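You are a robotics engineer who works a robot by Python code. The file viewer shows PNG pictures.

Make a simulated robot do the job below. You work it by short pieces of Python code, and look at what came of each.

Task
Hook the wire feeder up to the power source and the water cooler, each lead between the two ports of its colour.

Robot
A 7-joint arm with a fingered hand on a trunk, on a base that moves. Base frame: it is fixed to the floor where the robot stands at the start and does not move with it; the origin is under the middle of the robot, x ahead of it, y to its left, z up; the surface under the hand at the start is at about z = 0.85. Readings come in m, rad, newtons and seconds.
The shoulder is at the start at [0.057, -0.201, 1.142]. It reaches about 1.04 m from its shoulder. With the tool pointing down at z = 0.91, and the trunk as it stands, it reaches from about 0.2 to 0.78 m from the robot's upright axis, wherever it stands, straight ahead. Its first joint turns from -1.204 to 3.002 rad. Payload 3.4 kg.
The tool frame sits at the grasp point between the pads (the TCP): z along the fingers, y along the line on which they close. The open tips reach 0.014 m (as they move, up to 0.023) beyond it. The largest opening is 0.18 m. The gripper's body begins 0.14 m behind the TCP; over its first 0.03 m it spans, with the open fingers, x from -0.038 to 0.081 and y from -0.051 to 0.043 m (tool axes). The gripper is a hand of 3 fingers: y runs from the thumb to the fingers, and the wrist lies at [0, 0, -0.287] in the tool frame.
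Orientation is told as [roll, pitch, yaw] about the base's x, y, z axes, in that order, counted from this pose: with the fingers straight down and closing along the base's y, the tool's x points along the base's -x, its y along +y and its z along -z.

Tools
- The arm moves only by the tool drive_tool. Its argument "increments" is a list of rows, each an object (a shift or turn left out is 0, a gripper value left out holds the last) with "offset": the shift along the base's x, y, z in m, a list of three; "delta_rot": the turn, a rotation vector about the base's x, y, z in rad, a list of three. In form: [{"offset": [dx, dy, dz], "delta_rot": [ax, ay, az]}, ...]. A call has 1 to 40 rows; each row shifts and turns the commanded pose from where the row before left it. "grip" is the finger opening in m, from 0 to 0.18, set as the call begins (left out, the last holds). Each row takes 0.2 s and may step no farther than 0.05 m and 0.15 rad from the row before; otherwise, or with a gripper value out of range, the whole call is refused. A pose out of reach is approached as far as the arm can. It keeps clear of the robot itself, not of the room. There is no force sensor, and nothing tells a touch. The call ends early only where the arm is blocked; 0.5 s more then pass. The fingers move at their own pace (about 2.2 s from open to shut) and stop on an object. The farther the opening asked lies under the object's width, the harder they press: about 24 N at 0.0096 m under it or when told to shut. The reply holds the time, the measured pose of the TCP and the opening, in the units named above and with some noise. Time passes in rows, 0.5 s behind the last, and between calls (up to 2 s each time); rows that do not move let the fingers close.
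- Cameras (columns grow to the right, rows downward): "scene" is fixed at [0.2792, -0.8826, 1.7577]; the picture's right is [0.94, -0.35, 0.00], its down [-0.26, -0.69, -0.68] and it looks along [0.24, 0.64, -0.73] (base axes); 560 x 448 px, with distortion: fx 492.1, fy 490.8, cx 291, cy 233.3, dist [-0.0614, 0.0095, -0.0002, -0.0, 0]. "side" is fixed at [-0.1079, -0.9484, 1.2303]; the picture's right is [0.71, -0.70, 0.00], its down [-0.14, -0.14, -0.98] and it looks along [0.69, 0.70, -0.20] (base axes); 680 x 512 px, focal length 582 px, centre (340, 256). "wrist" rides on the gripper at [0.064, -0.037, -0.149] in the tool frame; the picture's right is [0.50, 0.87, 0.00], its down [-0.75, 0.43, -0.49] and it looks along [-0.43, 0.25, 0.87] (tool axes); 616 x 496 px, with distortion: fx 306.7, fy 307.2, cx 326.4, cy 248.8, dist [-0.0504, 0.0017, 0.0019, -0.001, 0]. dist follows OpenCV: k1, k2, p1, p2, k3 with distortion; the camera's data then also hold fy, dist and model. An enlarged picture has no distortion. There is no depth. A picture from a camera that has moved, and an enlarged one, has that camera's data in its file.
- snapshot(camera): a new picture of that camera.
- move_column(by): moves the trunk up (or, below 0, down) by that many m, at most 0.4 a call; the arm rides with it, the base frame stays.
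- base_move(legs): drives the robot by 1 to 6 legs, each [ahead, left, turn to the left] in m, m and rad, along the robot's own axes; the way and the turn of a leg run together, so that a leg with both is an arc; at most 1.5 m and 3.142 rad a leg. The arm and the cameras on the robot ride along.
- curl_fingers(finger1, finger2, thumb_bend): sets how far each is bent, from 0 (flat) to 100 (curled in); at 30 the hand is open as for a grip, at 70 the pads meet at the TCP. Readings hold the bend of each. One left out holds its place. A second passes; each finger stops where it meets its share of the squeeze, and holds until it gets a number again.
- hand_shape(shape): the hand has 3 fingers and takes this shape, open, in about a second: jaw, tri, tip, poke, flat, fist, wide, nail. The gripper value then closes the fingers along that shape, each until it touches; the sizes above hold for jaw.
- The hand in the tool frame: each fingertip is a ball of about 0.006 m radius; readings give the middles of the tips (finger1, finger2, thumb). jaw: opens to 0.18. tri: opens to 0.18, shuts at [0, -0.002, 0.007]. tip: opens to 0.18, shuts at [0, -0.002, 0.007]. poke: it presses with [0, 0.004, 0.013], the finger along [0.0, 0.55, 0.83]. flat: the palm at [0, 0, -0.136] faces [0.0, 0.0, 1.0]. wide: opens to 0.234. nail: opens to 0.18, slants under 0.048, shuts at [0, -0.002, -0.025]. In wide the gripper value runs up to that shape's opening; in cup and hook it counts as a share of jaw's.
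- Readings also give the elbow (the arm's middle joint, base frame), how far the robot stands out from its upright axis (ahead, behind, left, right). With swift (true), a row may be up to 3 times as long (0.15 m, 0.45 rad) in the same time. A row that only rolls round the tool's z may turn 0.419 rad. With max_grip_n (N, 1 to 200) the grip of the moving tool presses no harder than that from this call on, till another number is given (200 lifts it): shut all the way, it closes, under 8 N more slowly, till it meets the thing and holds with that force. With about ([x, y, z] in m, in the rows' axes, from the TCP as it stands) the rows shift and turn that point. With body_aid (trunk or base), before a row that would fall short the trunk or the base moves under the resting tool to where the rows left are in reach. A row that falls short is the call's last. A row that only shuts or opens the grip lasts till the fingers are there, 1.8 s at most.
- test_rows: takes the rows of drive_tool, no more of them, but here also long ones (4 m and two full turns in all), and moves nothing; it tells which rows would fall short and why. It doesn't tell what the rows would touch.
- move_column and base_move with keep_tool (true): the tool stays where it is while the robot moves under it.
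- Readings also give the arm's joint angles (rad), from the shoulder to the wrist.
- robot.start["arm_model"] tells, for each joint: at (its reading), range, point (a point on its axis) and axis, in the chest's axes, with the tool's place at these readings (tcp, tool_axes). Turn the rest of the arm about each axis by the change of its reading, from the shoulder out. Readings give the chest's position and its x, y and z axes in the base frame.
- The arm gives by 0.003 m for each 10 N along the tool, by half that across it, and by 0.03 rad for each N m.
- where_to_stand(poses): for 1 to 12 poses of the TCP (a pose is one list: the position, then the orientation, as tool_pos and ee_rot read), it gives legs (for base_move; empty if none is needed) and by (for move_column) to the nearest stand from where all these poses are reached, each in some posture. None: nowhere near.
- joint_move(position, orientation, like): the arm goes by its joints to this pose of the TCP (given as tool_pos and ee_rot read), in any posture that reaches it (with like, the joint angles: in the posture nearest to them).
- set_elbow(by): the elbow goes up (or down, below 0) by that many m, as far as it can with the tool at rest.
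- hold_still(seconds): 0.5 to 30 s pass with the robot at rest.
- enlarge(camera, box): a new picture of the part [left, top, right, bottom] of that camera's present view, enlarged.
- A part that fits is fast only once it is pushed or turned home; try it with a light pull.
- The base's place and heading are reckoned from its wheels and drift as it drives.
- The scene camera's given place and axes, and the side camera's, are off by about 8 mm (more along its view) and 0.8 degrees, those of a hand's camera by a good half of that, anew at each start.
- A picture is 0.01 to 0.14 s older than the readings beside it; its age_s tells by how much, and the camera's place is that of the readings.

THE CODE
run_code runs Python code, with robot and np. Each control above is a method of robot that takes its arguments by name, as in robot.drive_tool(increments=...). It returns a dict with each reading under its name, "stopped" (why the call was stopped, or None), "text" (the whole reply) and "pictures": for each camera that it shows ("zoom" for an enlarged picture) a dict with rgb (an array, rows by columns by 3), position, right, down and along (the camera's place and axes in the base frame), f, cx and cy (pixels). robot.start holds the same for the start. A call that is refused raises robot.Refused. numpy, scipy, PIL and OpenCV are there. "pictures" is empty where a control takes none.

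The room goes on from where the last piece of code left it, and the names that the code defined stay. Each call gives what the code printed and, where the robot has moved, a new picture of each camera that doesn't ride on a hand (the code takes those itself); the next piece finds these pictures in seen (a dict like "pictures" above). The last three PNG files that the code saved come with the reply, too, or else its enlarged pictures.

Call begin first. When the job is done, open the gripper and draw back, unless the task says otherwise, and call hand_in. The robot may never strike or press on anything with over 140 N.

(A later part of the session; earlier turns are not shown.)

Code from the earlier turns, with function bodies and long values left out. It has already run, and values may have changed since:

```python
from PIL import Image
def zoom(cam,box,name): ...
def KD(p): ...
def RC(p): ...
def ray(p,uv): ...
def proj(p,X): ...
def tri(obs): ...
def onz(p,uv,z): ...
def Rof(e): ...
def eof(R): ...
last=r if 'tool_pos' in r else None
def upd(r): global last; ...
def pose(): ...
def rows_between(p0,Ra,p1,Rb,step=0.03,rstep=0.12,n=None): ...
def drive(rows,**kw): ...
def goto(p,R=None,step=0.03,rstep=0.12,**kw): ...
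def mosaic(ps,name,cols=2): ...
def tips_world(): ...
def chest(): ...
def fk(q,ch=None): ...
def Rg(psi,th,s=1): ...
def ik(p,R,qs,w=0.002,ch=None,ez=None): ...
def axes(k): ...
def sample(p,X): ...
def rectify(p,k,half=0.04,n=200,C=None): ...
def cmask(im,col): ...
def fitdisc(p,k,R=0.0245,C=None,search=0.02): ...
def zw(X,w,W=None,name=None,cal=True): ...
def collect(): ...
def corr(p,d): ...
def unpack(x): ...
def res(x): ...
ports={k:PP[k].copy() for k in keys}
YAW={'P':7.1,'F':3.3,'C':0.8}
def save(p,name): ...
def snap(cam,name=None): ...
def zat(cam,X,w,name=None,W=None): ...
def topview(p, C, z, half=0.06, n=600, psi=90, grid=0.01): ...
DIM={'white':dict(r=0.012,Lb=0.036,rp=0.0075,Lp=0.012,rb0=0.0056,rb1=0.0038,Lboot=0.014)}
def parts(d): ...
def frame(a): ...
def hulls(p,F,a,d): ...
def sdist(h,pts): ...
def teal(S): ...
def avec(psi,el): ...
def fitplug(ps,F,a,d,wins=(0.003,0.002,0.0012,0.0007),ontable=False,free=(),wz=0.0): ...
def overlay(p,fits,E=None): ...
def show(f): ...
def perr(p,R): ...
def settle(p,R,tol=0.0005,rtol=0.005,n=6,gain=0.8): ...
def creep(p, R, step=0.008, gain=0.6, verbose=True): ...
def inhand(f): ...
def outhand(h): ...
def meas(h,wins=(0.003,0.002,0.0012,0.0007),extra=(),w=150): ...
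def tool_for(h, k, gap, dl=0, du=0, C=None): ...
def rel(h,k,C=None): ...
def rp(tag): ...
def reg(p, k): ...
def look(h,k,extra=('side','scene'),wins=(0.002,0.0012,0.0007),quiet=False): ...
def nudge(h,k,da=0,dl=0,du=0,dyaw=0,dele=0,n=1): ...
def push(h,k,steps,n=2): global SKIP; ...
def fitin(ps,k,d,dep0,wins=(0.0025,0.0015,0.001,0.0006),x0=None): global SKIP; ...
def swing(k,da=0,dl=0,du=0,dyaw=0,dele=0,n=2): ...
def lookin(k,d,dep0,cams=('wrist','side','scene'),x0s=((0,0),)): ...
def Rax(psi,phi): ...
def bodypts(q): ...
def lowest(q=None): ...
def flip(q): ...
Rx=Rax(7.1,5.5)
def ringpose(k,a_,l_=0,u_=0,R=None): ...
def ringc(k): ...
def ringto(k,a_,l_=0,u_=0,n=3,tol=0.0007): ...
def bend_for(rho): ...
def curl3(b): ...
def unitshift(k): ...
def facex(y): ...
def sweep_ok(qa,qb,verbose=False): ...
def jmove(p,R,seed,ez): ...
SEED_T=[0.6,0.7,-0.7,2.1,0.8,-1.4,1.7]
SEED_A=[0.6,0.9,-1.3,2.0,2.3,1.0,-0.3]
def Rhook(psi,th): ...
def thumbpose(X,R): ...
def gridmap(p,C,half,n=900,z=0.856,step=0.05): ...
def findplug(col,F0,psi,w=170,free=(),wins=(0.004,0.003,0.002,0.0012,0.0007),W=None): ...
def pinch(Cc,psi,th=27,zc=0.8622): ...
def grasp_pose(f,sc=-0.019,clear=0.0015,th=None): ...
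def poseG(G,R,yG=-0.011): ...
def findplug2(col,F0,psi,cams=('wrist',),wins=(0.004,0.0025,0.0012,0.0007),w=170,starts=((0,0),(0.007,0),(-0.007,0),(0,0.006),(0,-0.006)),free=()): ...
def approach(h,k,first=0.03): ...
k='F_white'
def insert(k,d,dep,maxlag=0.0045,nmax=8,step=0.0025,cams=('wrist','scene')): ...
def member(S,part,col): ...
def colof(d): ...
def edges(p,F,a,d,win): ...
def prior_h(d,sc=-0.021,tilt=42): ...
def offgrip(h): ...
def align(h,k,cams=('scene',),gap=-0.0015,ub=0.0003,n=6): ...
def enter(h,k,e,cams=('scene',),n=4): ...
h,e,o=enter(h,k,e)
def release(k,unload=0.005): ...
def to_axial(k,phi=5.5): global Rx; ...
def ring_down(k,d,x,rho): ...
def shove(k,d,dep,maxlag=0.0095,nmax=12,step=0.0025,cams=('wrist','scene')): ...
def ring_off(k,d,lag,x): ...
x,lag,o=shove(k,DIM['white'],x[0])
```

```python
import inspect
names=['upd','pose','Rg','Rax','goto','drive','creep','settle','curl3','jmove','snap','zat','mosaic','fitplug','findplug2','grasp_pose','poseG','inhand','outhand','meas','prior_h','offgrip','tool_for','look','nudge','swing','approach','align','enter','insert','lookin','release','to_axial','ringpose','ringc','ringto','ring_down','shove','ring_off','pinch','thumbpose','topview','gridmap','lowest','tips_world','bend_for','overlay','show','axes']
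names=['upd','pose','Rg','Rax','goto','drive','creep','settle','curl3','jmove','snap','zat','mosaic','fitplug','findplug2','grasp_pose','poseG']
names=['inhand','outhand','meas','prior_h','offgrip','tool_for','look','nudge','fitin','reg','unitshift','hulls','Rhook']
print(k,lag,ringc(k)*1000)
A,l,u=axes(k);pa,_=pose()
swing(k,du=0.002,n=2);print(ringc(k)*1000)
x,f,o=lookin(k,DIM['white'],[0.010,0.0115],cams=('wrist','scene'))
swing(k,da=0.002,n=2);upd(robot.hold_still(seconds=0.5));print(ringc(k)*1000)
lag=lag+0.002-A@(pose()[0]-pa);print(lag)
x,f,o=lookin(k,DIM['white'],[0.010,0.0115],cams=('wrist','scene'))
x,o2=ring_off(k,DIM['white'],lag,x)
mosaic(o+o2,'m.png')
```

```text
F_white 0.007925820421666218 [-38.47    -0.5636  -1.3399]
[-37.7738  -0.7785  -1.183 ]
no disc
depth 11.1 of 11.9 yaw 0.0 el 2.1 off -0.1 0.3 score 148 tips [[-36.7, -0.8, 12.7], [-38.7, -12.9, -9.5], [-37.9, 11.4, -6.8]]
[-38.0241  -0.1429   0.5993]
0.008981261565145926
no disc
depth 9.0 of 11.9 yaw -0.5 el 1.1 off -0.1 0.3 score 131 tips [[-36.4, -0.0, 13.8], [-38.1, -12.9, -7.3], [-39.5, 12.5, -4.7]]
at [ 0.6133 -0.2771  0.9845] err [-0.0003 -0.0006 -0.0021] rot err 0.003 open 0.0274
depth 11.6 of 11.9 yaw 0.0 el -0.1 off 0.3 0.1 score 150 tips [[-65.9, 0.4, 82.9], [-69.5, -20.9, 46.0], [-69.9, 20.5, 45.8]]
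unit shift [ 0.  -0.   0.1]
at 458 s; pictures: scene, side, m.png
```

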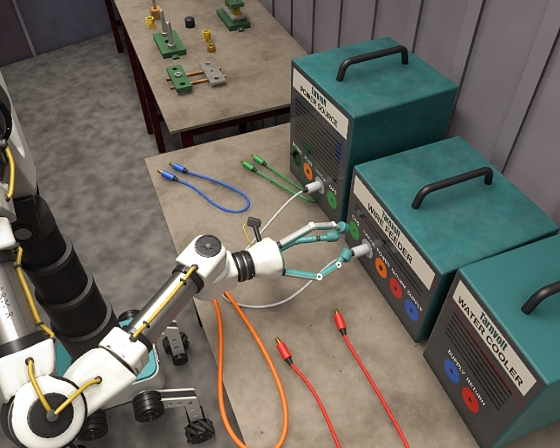

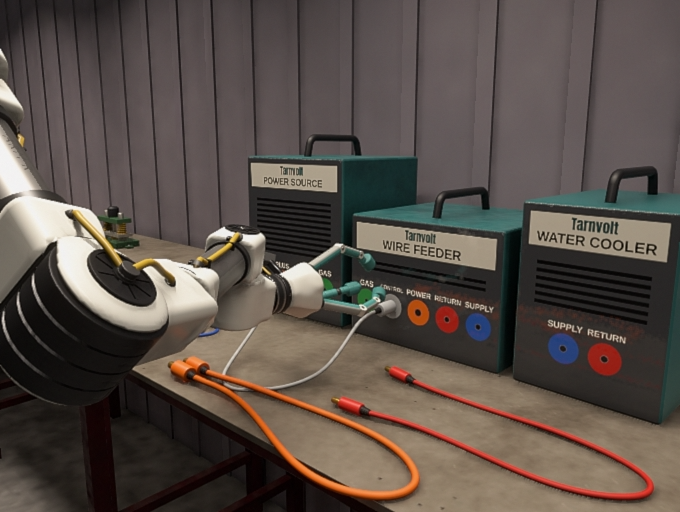

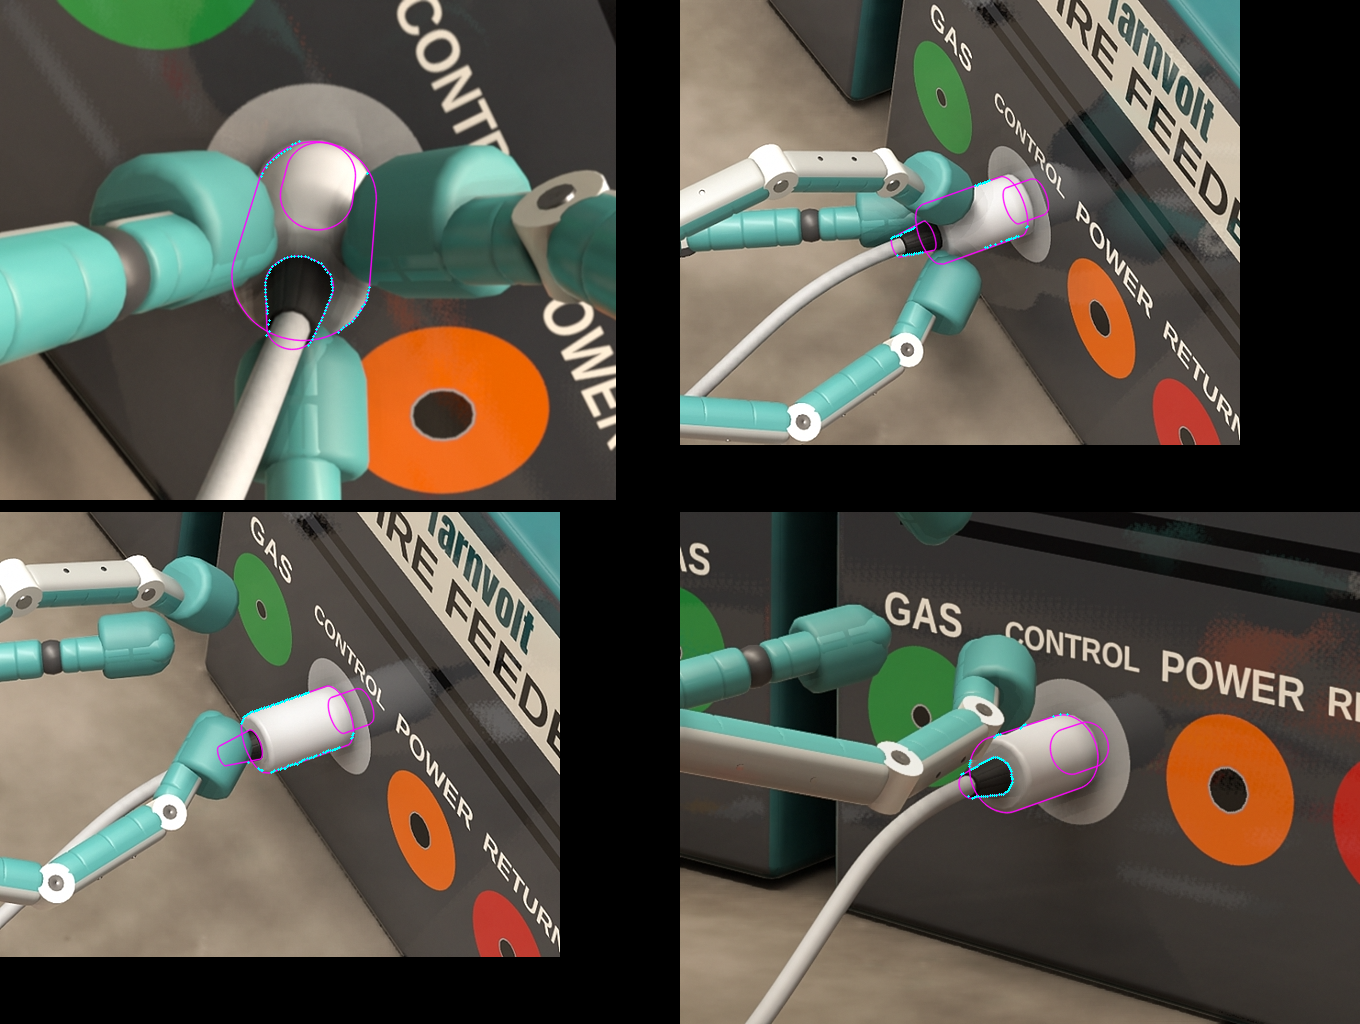

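```python
ph=np.array([0.55,-0.25,1.06]);goto(ph,Rx)
jmove(ph,Rg(50,30),SEED_T,1.12)
x,f,o=lookin(k,DIM['white'],[0.010,0.0115],cams=('scene','side'))
x,f,o2=lookin('P_white',DIM['white'],[0.010,0.0115],cams=('scene','side'))
mosaic(o+o2,'m.png')
S=snap('scene')
Image.fromarray(gridmap(S,(0.52,0.05),0.3)).save('g.png')
```

```text
at [ 0.5494 -0.2491  1.063 ] err [-0.0006  0.0009  0.003 ] rot err 0.009 open 0.0274
jmove to [ 0.51  0.86 -0.25  2.15  1.25 -1.66  1.46] ik 0.0000 clear table 0.159 faces 0.116
[0.5508, -0.2501, 1.06] [0.501, 0.871, -0.25, 2.178, 1.251, -1.653, 1.475] [0.1697, -0.4891, 1.1238]
depth 11.4 of 11.9 yaw 0.1 el -0.1 off 0.2 0.2 score 203 tips [[-112.2, 38.5, 139.0], [-137.6, 11.7, 117.5], [-151.8, 49.2, 128.2]]
depth 11.2 of 11.9 yaw 0.6 el -0.1 off 0.1 0.3 score 116 tips [[-118.0, -183.0, 135.2], [-145.1, -208.0, 113.7], [-156.8, -169.7, 124.4]]
at 463 s; pictures: scene, side, m.png, g.png
```

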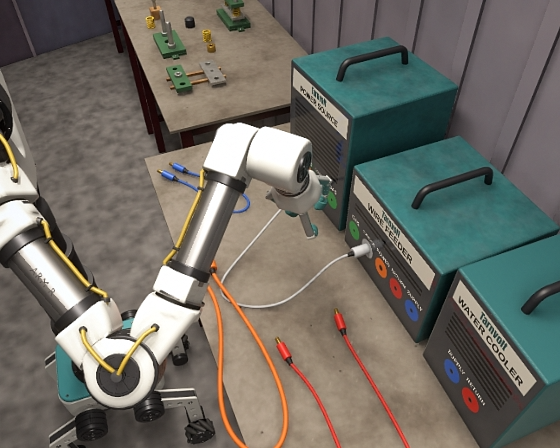

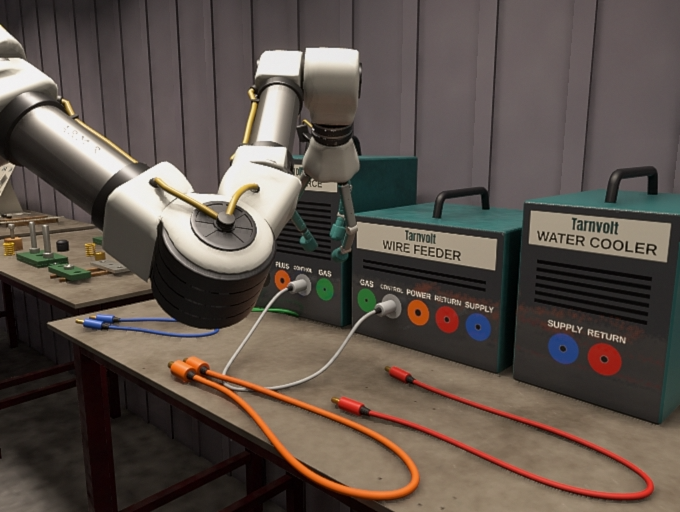

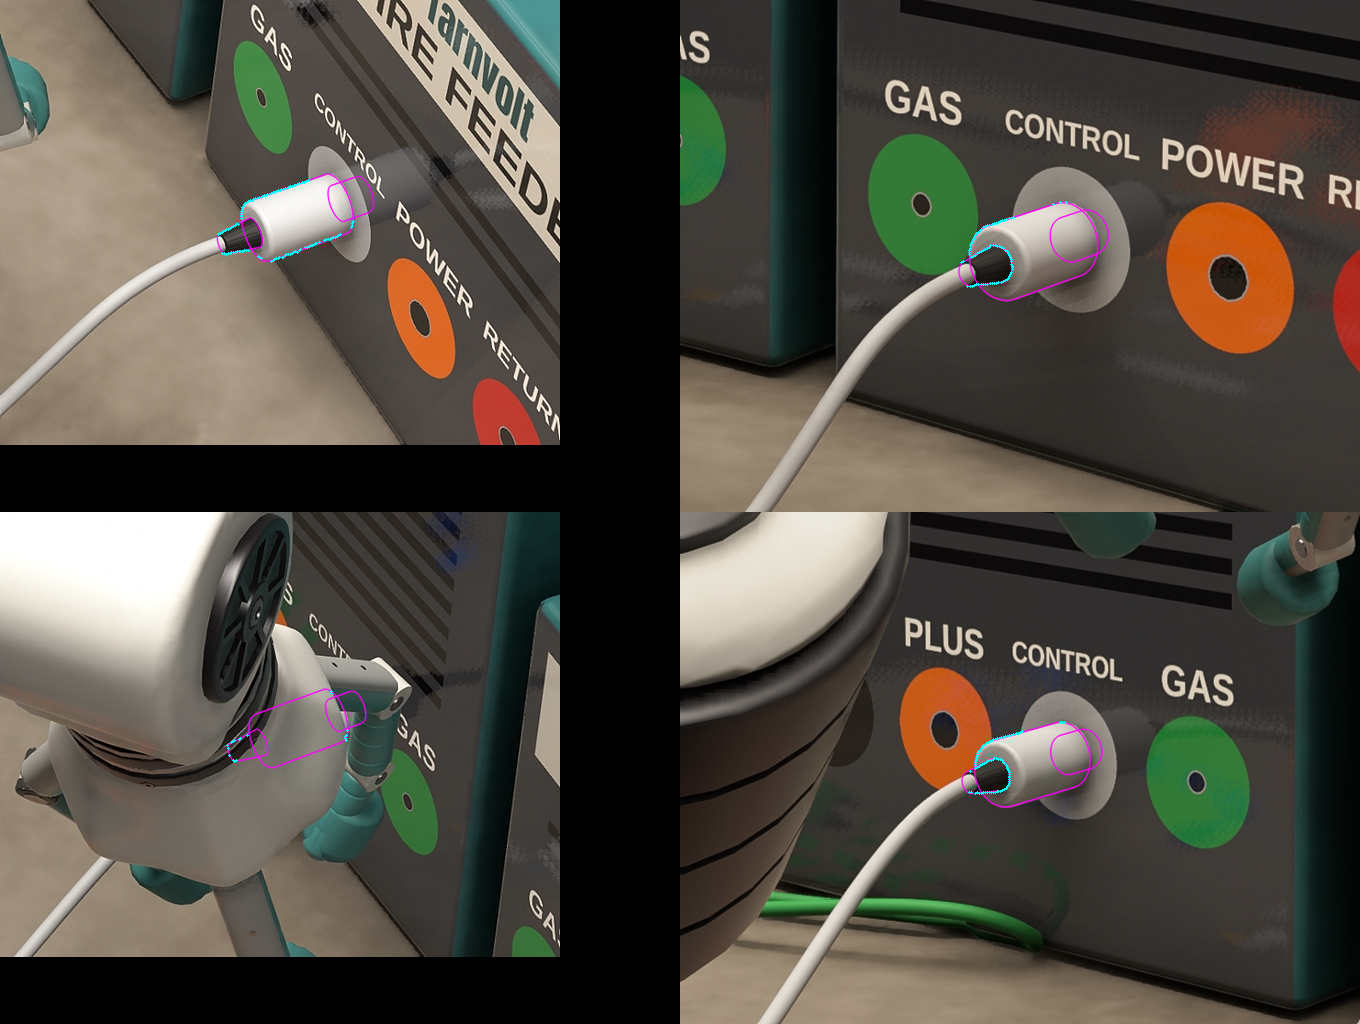

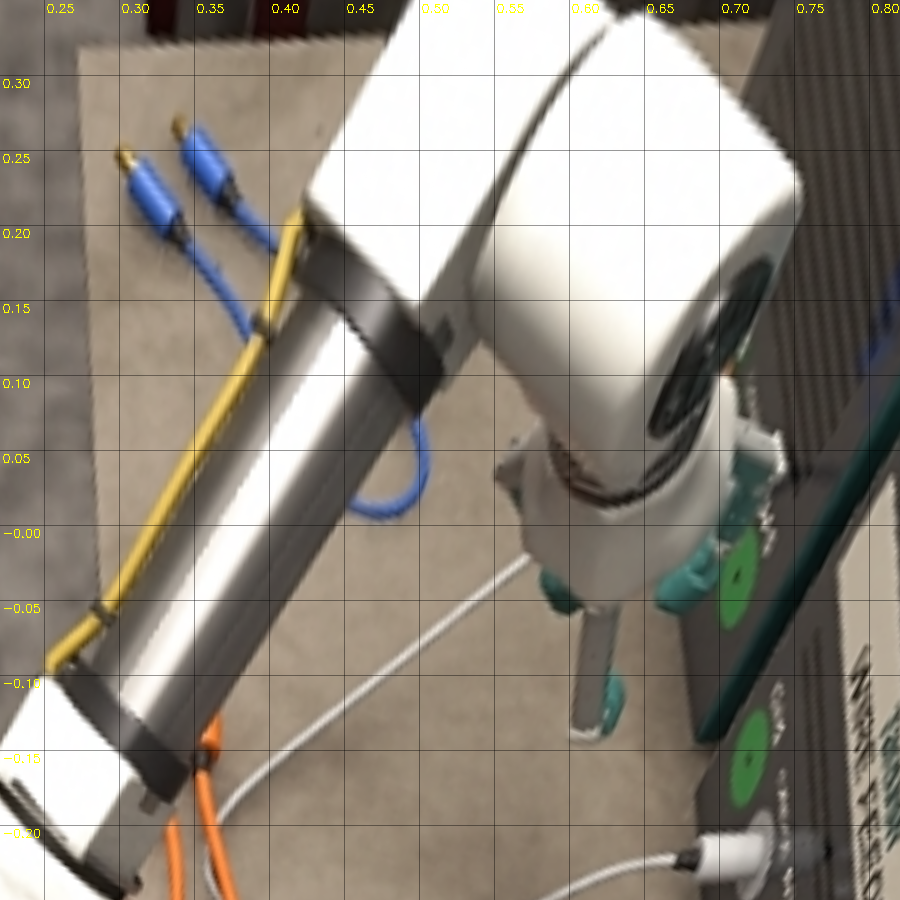

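```python
upd(robot.curl_fingers(finger1=69,finger2=69,thumb_bend=56))
goto([0.52,-0.1,1.04],Rg(50,30))
goto([0.56,0.06,1.0],Rg(60,30))
print(last['joint angles'],last['elbow'])
W=snap('wrist','w.png')
a1=zat('wrist',[0.665,-0.02,0.86],200,W=W);a2=zat('scene',[0.655,0.0,0.86],94);a3=zat('side',[0.655,0.0,0.86],114)
mosaic([W,a1,a2,a3],'m.png')
```

```text
at [ 0.5196 -0.0979  1.0418] err [-0.0004  0.0021  0.0018] rot err 0.001 open 0.0276
at [0.559  0.0566 0.9969] err [-0.001  -0.0034 -0.0031] rot err 0.004 open 0.0276
[0.717, 0.347, -0.822, 2.035, 0.841, -1.628, 1.665] [0.2787, -0.3105, 1.0665]
at 468 s; pictures: scene, side, w.png, m.png
```

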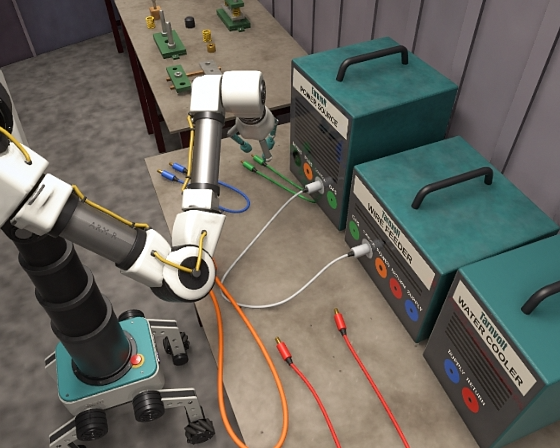

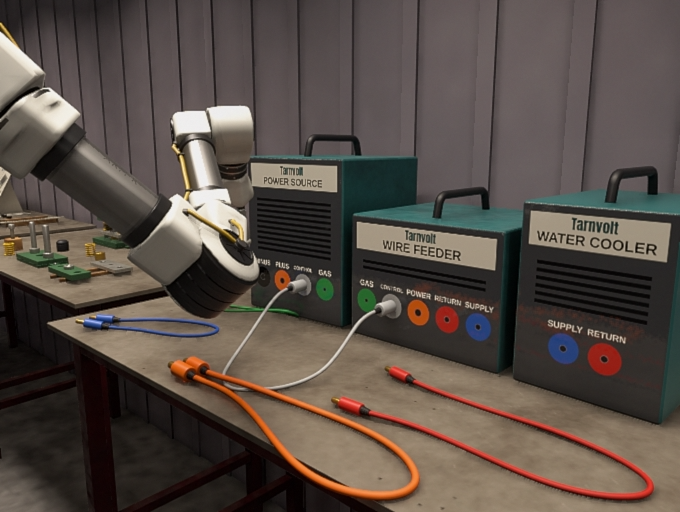

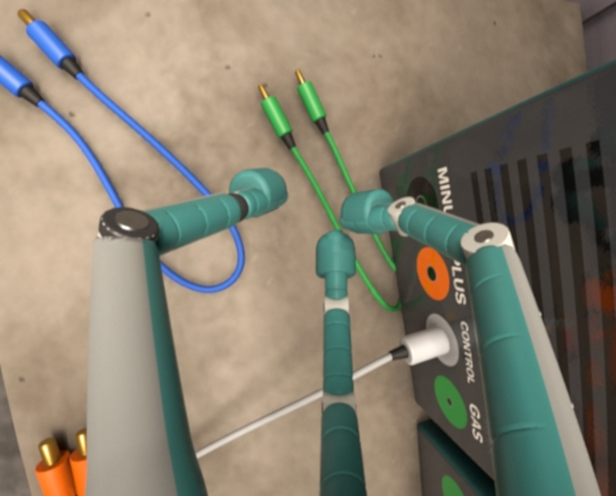

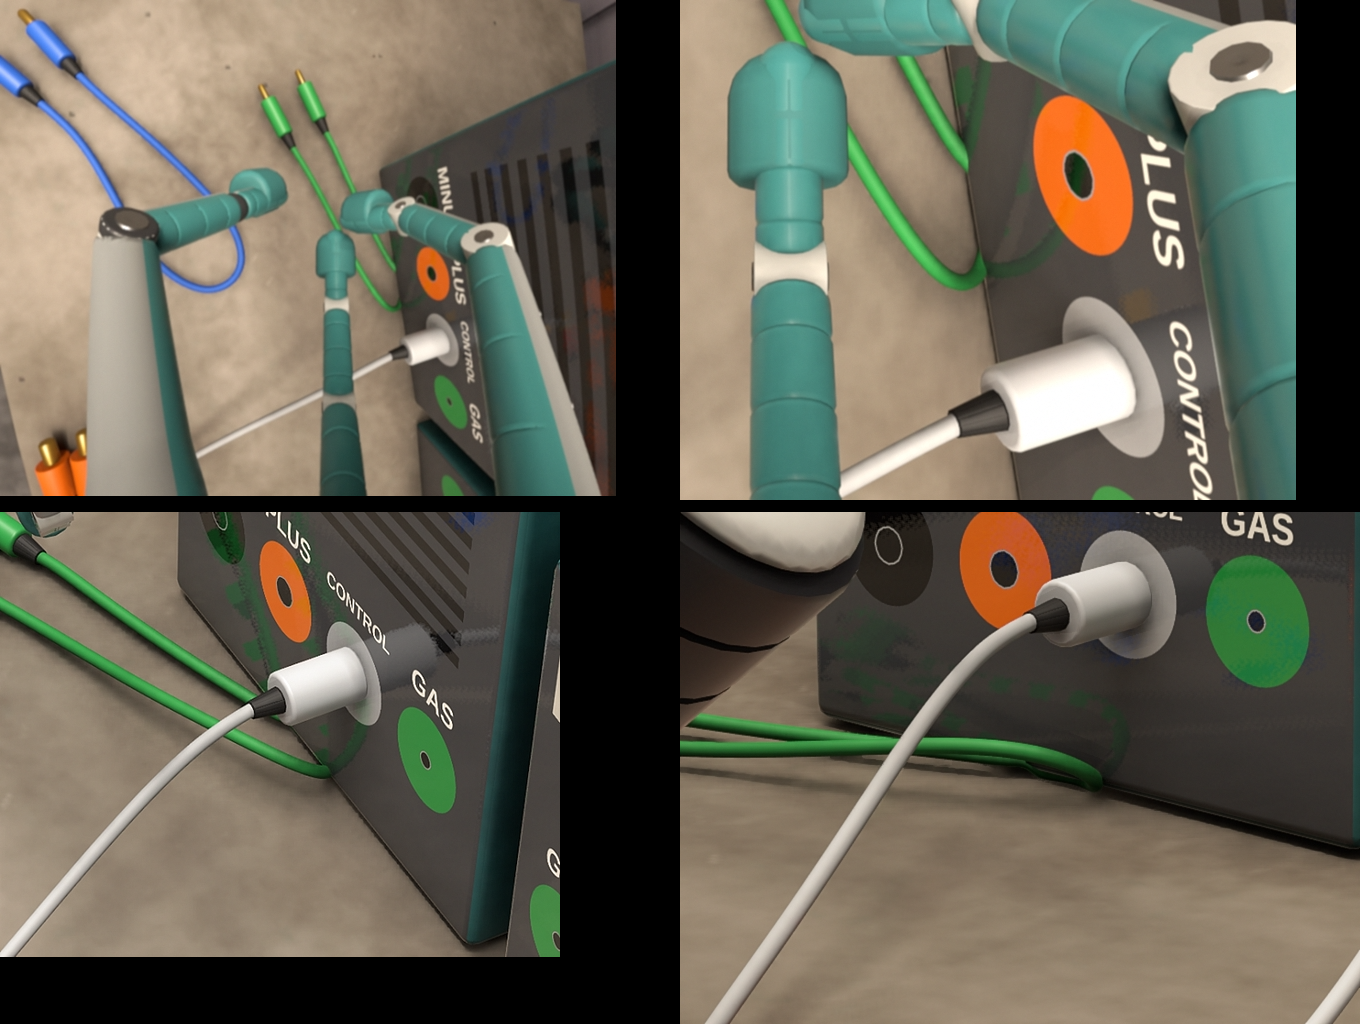

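```python
for p,R in (([0.35,-0.135,0.87],Rg(93,38)),([0.35,-0.15,0.95],Rg(93,30)),([0.62,-0.33,0.93],Rg(3,38))):
    q,e,_=ik(np.array(p),R,np.array(SEED_T,float),ez=1.15);print(q.round(2),e,lowest(q),bodypts(q)['elbow'])
goto([0.48,-0.08,1.04],Rg(70,30))
goto([0.37,-0.16,0.96],Rg(90,30))
print(last['joint angles'],last['elbow'],lowest())
W=snap('wrist','w.png')
Image.fromarray(gridmap(W,(0.35,-0.18),0.1,z=0.862,step=0.02)).save('g.png')
```

```text
[ 0.16  1.11 -0.64  2.3   1.41 -1.07  0.74] 4.412398166294806e-05 {'elbow': 0.204, 'wrist': 0.176, 'fore': 0.221} [ 0.0752 -0.54    1.15  ]
[ 0.2   1.09 -0.44  2.46  1.41 -1.38  0.94] 4.01899439821877e-05 {'elbow': 0.204, 'wrist': 0.278, 'fore': 0.312} [ 0.0864 -0.5381  1.1501]
[ 0.43  1.05 -0.77  2.04  0.55 -1.07  2.42] 2.8401649990826965e-05 {'elbow': 0.204, 'wrist': 0.236, 'fore': 0.22} [ 0.1293 -0.5265  1.1496]
at [ 0.4805 -0.0807  1.04  ] err [ 0.0005 -0.0007  0.    ] rot err 0.003 open 0.0275
at [ 0.3682 -0.1571  0.9623] err [-0.0018  0.0029  0.0023] rot err 0.009 open 0.0275
[0.161, 0.99, -0.311, 2.45, 1.396, -1.496, 0.972] [0.0861, -0.516, 1.118] {'elbow': 0.173, 'wrist': 0.292, 'fore': 0.325}
at 472 s; pictures: scene, side, w.png, g.png
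```

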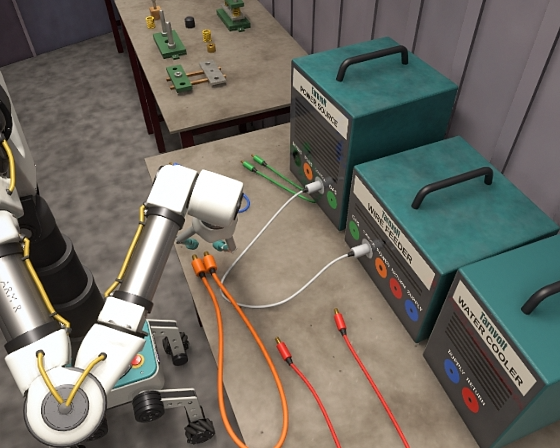

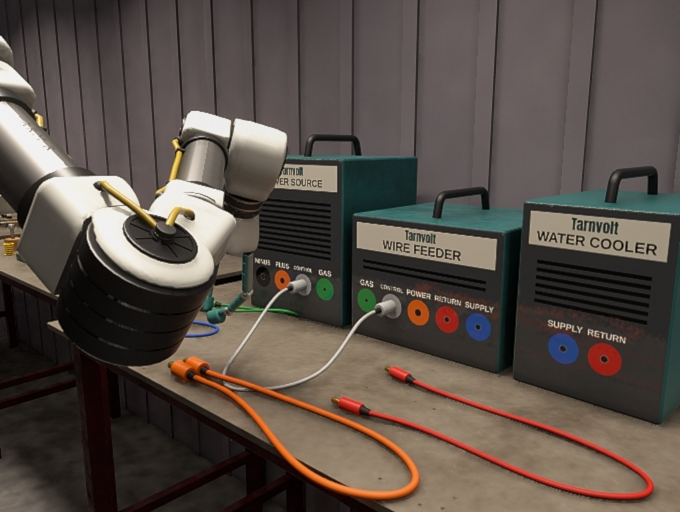

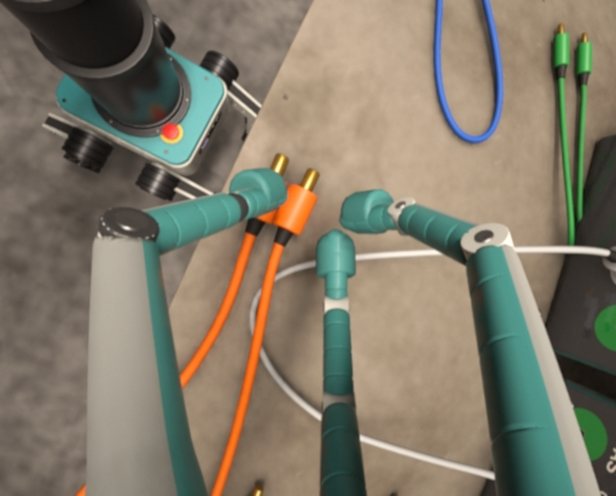

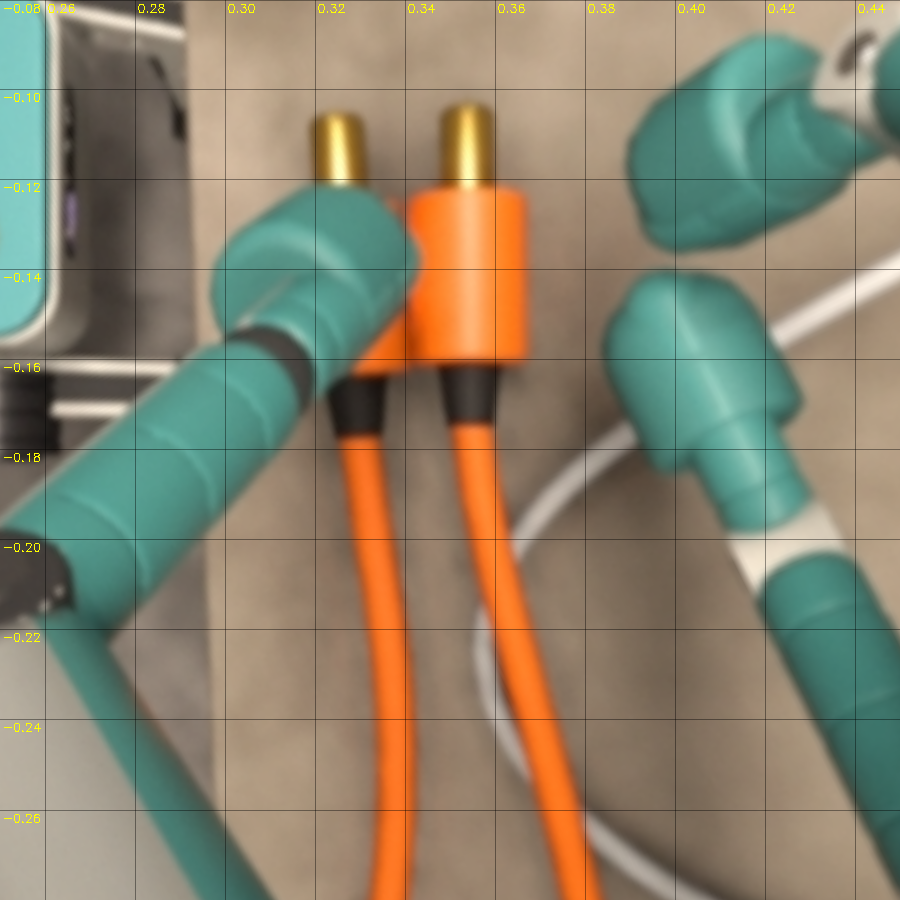

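```python
DIM['orange']=dict(r=.0135,Lb=.037,rp=.0057,Lp=.0185,rb0=.0065,rb1=.005,Lboot=.014,id=1)
f,o=findplug2('orange',(0.354,-0.1225),90,cams=('wrist','side'),free=('r','Lb','rp','Lp','rb0','rb1','Lboot'),w=150)
mosaic(o,'m.png')
```

```text
F [ 0.3538 -0.1247  0.8637] psi 90.4 el 0.0 n [208, 104] med 0.01 {'r': 0.0129, 'Lb': 0.0364, 'rp': 0.006, 'Lp': 0.0197, 'rb0': 0.0075, 'rb1': 0.0051, 'Lboot': 0.0133, 'id': 1.0}
at 472 s; pictures: m.png
```

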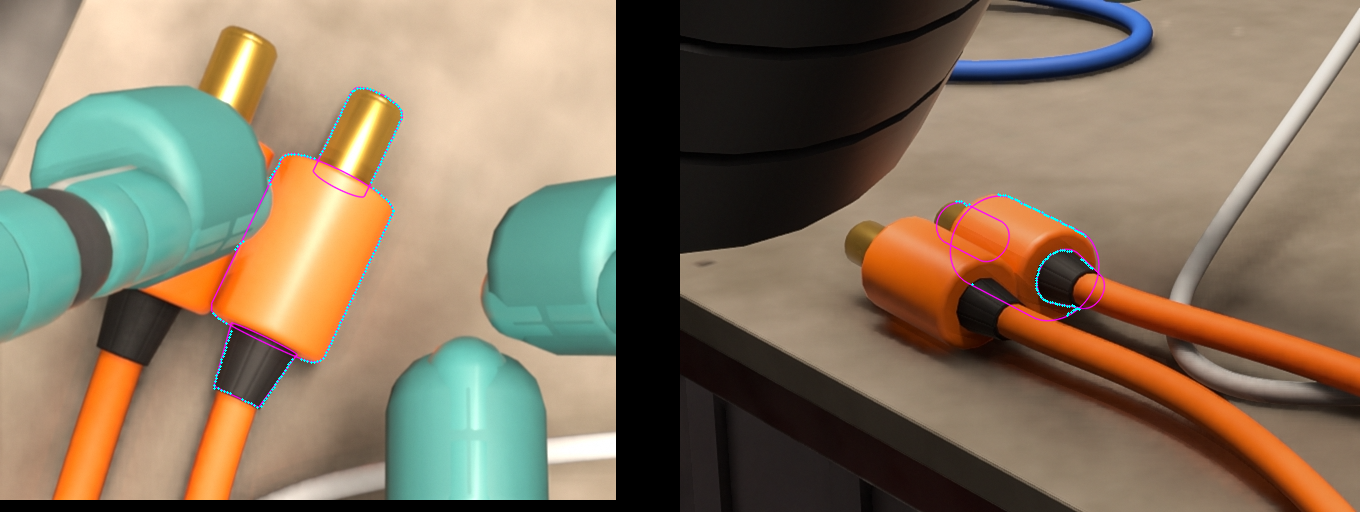

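```python
DIM['orange']=dict(f['d']);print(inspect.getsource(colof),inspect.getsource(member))
upd(robot.hand_shape(shape='poke'));print(last['fingertips'],last['bend'])
R=Rg(92,20)
goto(thumbpose([0.3425,-0.181,0.895],R),R,step=0.015)
print(tips_world(),lowest())
W=snap('wrist');a1=zat('wrist',[0.3425,-0.175,0.865],200,W=W);a2=zat('scene',[0.3425,-0.175,0.875],94);a3=zat('side',[0.3425,-0.175,0.875],114)
mosaic([W,a1,a2,a3],'m.png')
```

```text
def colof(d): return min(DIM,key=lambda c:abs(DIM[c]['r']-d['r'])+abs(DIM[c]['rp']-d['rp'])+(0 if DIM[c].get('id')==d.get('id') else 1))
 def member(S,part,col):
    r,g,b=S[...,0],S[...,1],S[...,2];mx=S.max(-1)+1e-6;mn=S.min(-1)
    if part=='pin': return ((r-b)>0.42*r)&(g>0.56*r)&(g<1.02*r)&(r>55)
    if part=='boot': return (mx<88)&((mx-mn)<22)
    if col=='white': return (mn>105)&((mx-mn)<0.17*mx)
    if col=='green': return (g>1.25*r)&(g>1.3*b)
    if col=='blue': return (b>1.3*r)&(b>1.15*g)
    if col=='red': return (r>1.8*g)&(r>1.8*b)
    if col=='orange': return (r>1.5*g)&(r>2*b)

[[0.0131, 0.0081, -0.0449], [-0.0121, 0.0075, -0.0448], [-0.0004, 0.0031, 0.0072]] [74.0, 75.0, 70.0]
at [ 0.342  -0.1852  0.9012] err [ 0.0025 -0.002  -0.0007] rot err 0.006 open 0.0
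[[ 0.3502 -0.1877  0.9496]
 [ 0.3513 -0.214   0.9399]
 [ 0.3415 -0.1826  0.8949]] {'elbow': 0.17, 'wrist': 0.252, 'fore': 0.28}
at 475 s; pictures: scene, side, m.png
```

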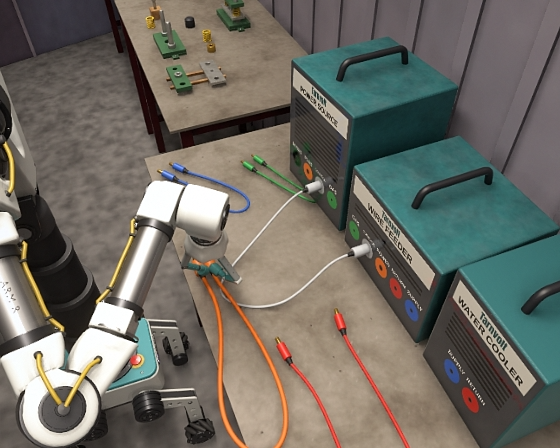

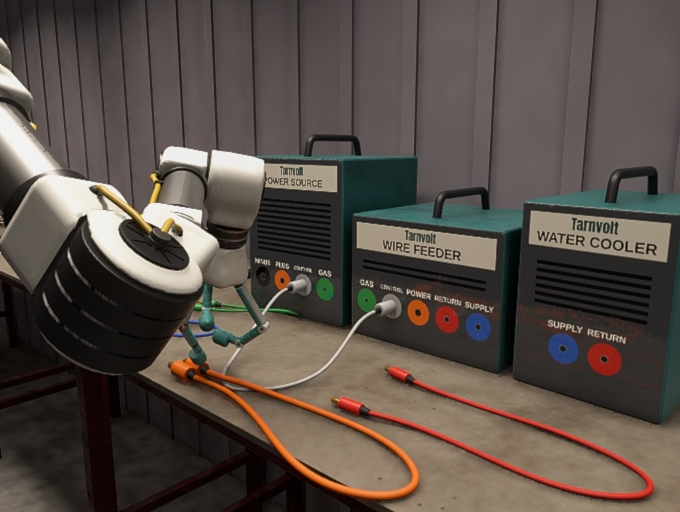

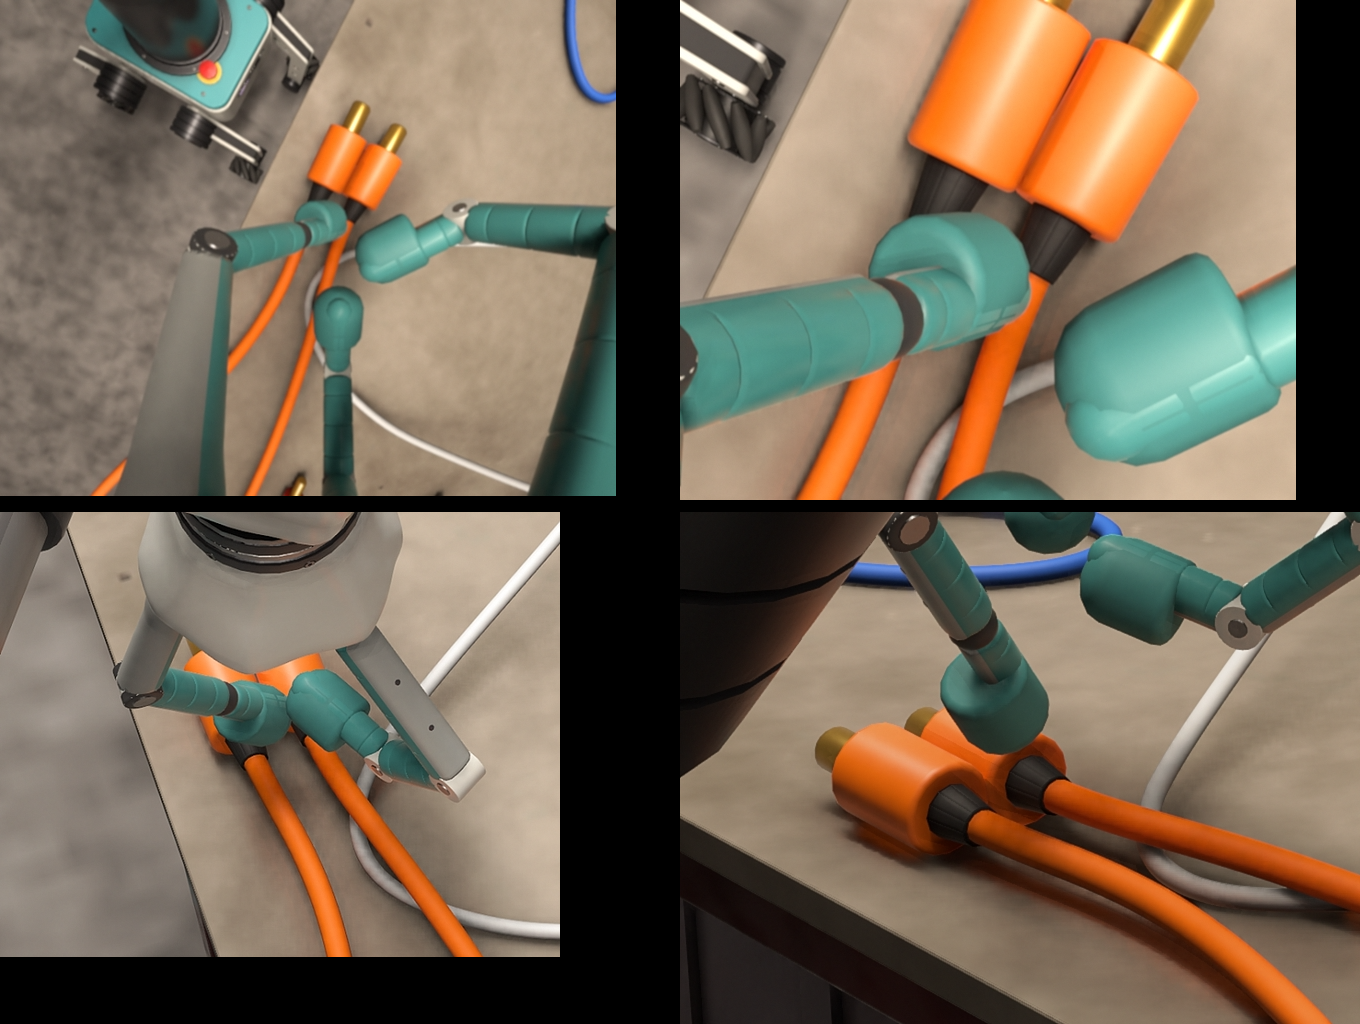

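```python
creep(thumbpose([0.3425,-0.180,0.869],R),R,step=0.009,verbose=False);print(tips_world()[2])
i0=zat('side',[0.35,-0.175,0.875],114)
creep(thumbpose([0.349,-0.179,0.8645],R),R,step=0.005,verbose=False);print(tips_world()[2])
goto(thumbpose([0.375,-0.168,0.8655],R),R,step=0.005);print(tips_world()[2])
i1=zat('side',[0.36,-0.165,0.875],114);i2=snap('wrist')
mosaic([i0,i1,i2],'m.png')
```

```text
[ 0.3426 -0.179   0.8687]
[ 0.3489 -0.1799  0.8659]
at [ 0.3754 -0.1706  0.8713] err [-0.0001 -0.     -0.0005] rot err 0.007 open 0.0
[ 0.3749 -0.168   0.865 ]
at 482 s; pictures: scene, side, m.png
```

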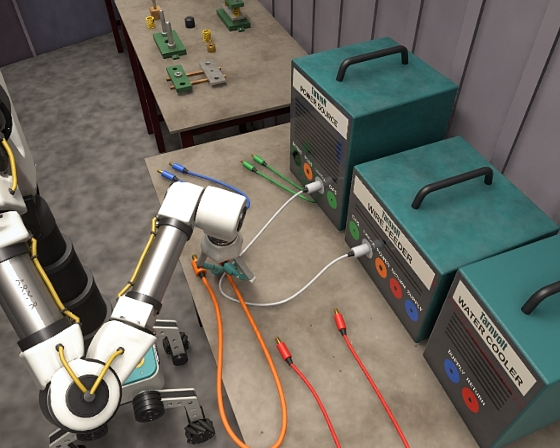

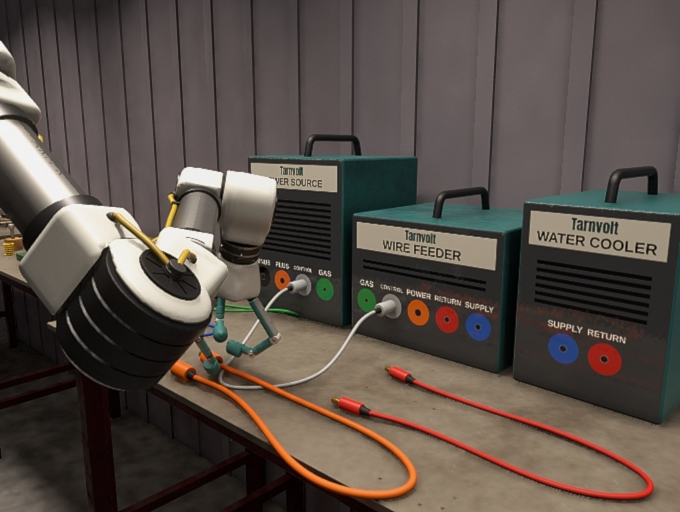

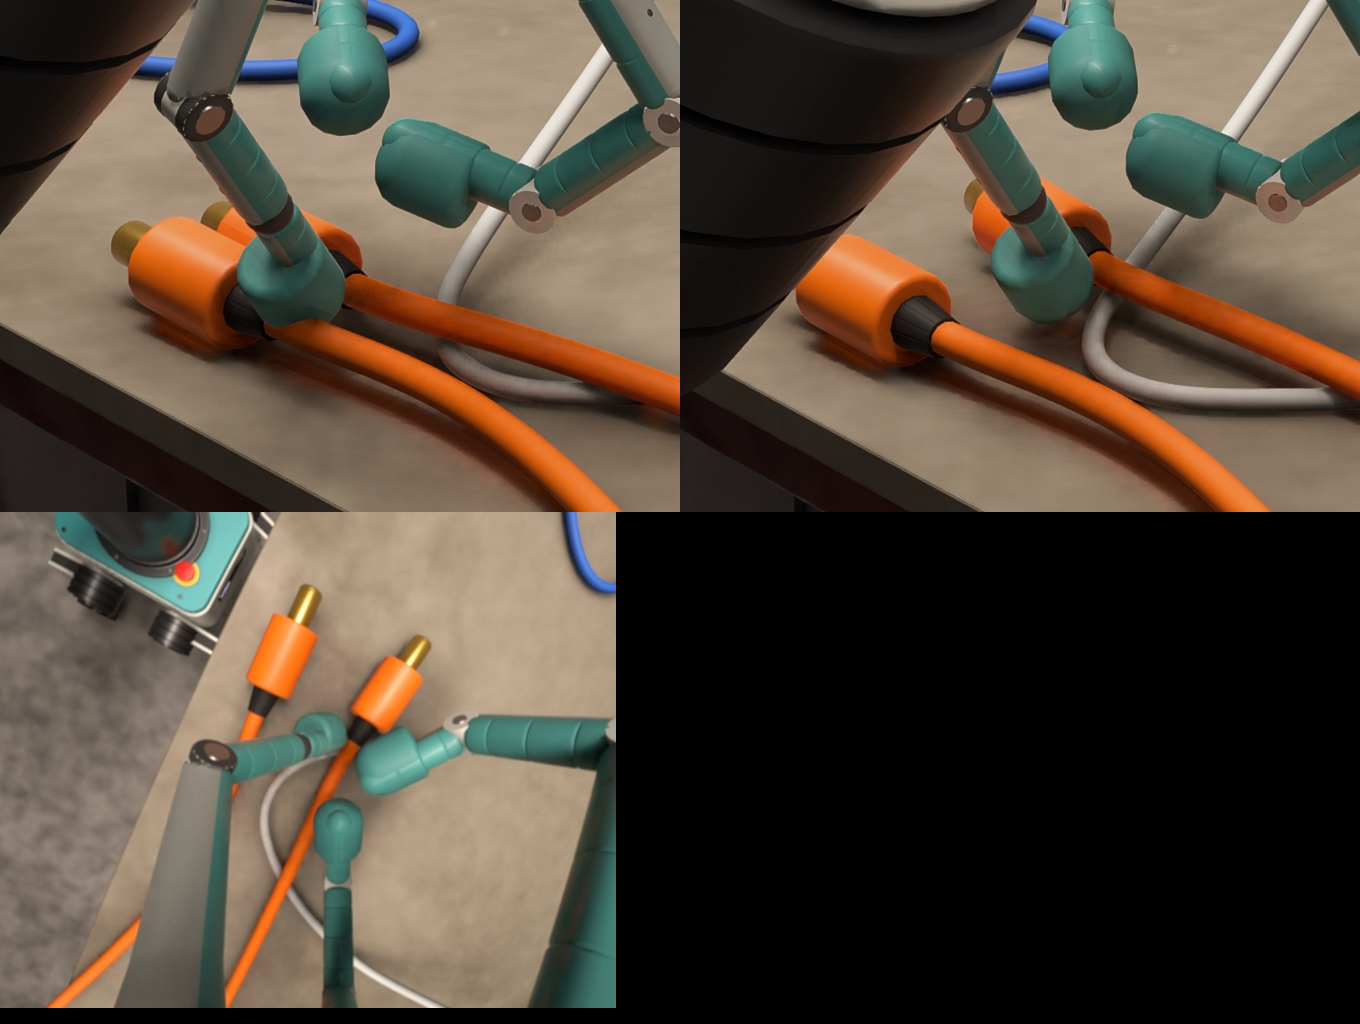

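```python
goto(thumbpose([0.372,-0.168,0.92],R),R,step=0.012)
upd(robot.hand_shape(shape='jaw'))
upd(robot.curl_fingers(finger1=69,finger2=69,thumb_bend=53));print(last['fingertips'])
goto([0.395,-0.15,0.925],Rg(88,36))
W=snap('wrist')
Image.fromarray(gridmap(W,(0.36,-0.16),0.1,z=0.864,step=0.02)).save('g.png')
f,o=findplug2('orange',(0.394,-0.125),84,cams=('wrist',),w=190)
mosaic(o+[W],'m.png')
```

```text
at [ 0.3723 -0.1714  0.9258] err [-0.0002 -0.0008 -0.0005] rot err 0.008 open 0.0
[[0.0117, 0.0072, 0.0093], [-0.0118, 0.0066, 0.0101], [-0.0007, -0.0515, 0.0081]]
at [ 0.396  -0.1509  0.9267] err [ 0.001  -0.0009  0.0017] rot err 0.003 open 0.0345
F [ 0.389  -0.1129  0.8637] psi 85.4 el 0.0 n [242] med 0.01 {'r': 0.0129, 'Lb': 0.0364, 'rp': 0.006, 'Lp': 0.0197, 'rb0': 0.0075, 'rb1': 0.0051, 'Lboot': 0.0133, 'id': 1.0}
at 487 s; pictures: scene, side, g.png, m.png
```

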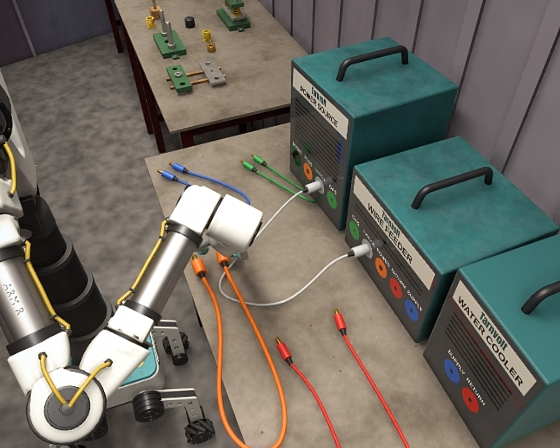

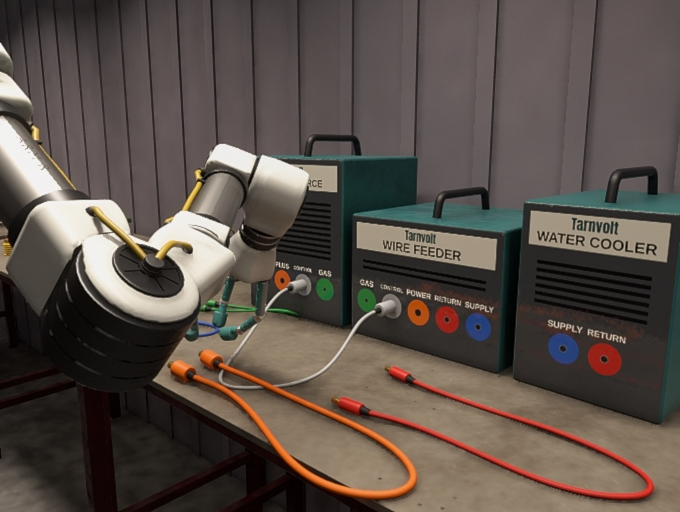

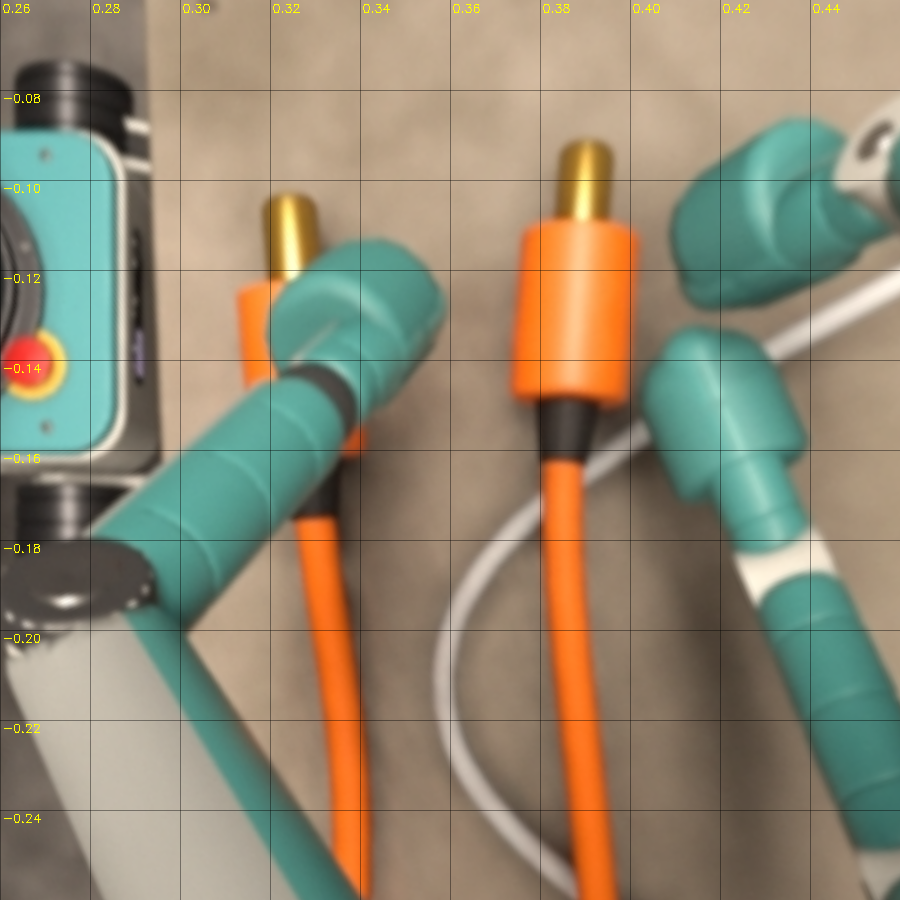

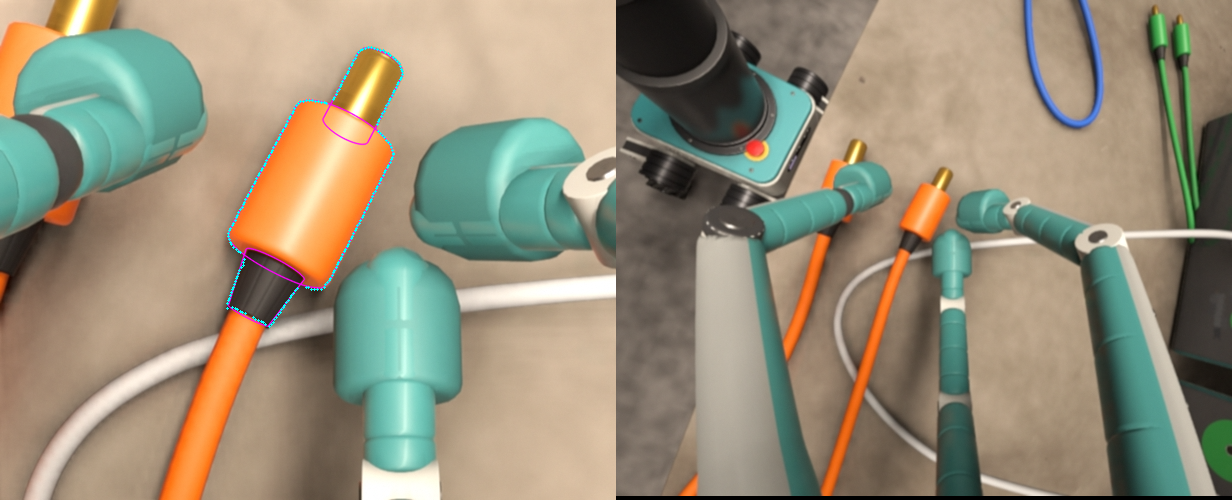

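```python
upd(robot.curl_fingers(finger1=69,finger2=69,thumb_bend=56));upd(robot.hold_still(seconds=0.5));print(last['fingertips'],last['bend'])
pg,R=grasp_pose(f,sc=-0.020)
goto(pg+[0,0,0.028],R,step=0.015)
ok=creep(pg,R,step=0.008,verbose=False);print(ok,tips_world())
i0=zat('wrist',f['F']-0.02*f['a'],200);i1=zat('side',f['F']-0.02*f['a'],114)
mosaic([i0,i1],'m.png')
```

```text
[[0.0082, 0.0054, 0.0076], [-0.0079, 0.0043, 0.0084], [-0.0006, -0.0376, 0.0072]] [69.0, 69.0, 56.0]
at [ 0.4021 -0.1381  0.8969] err [-0.0008  0.0003 -0.0003] rot err 0.009 open 0.0284
True [[ 0.4085 -0.1294  0.8671]
 [ 0.4074 -0.1411  0.858 ]
 [ 0.365  -0.1332  0.8622]]
at 492 s; pictures: scene, side, m.png
```

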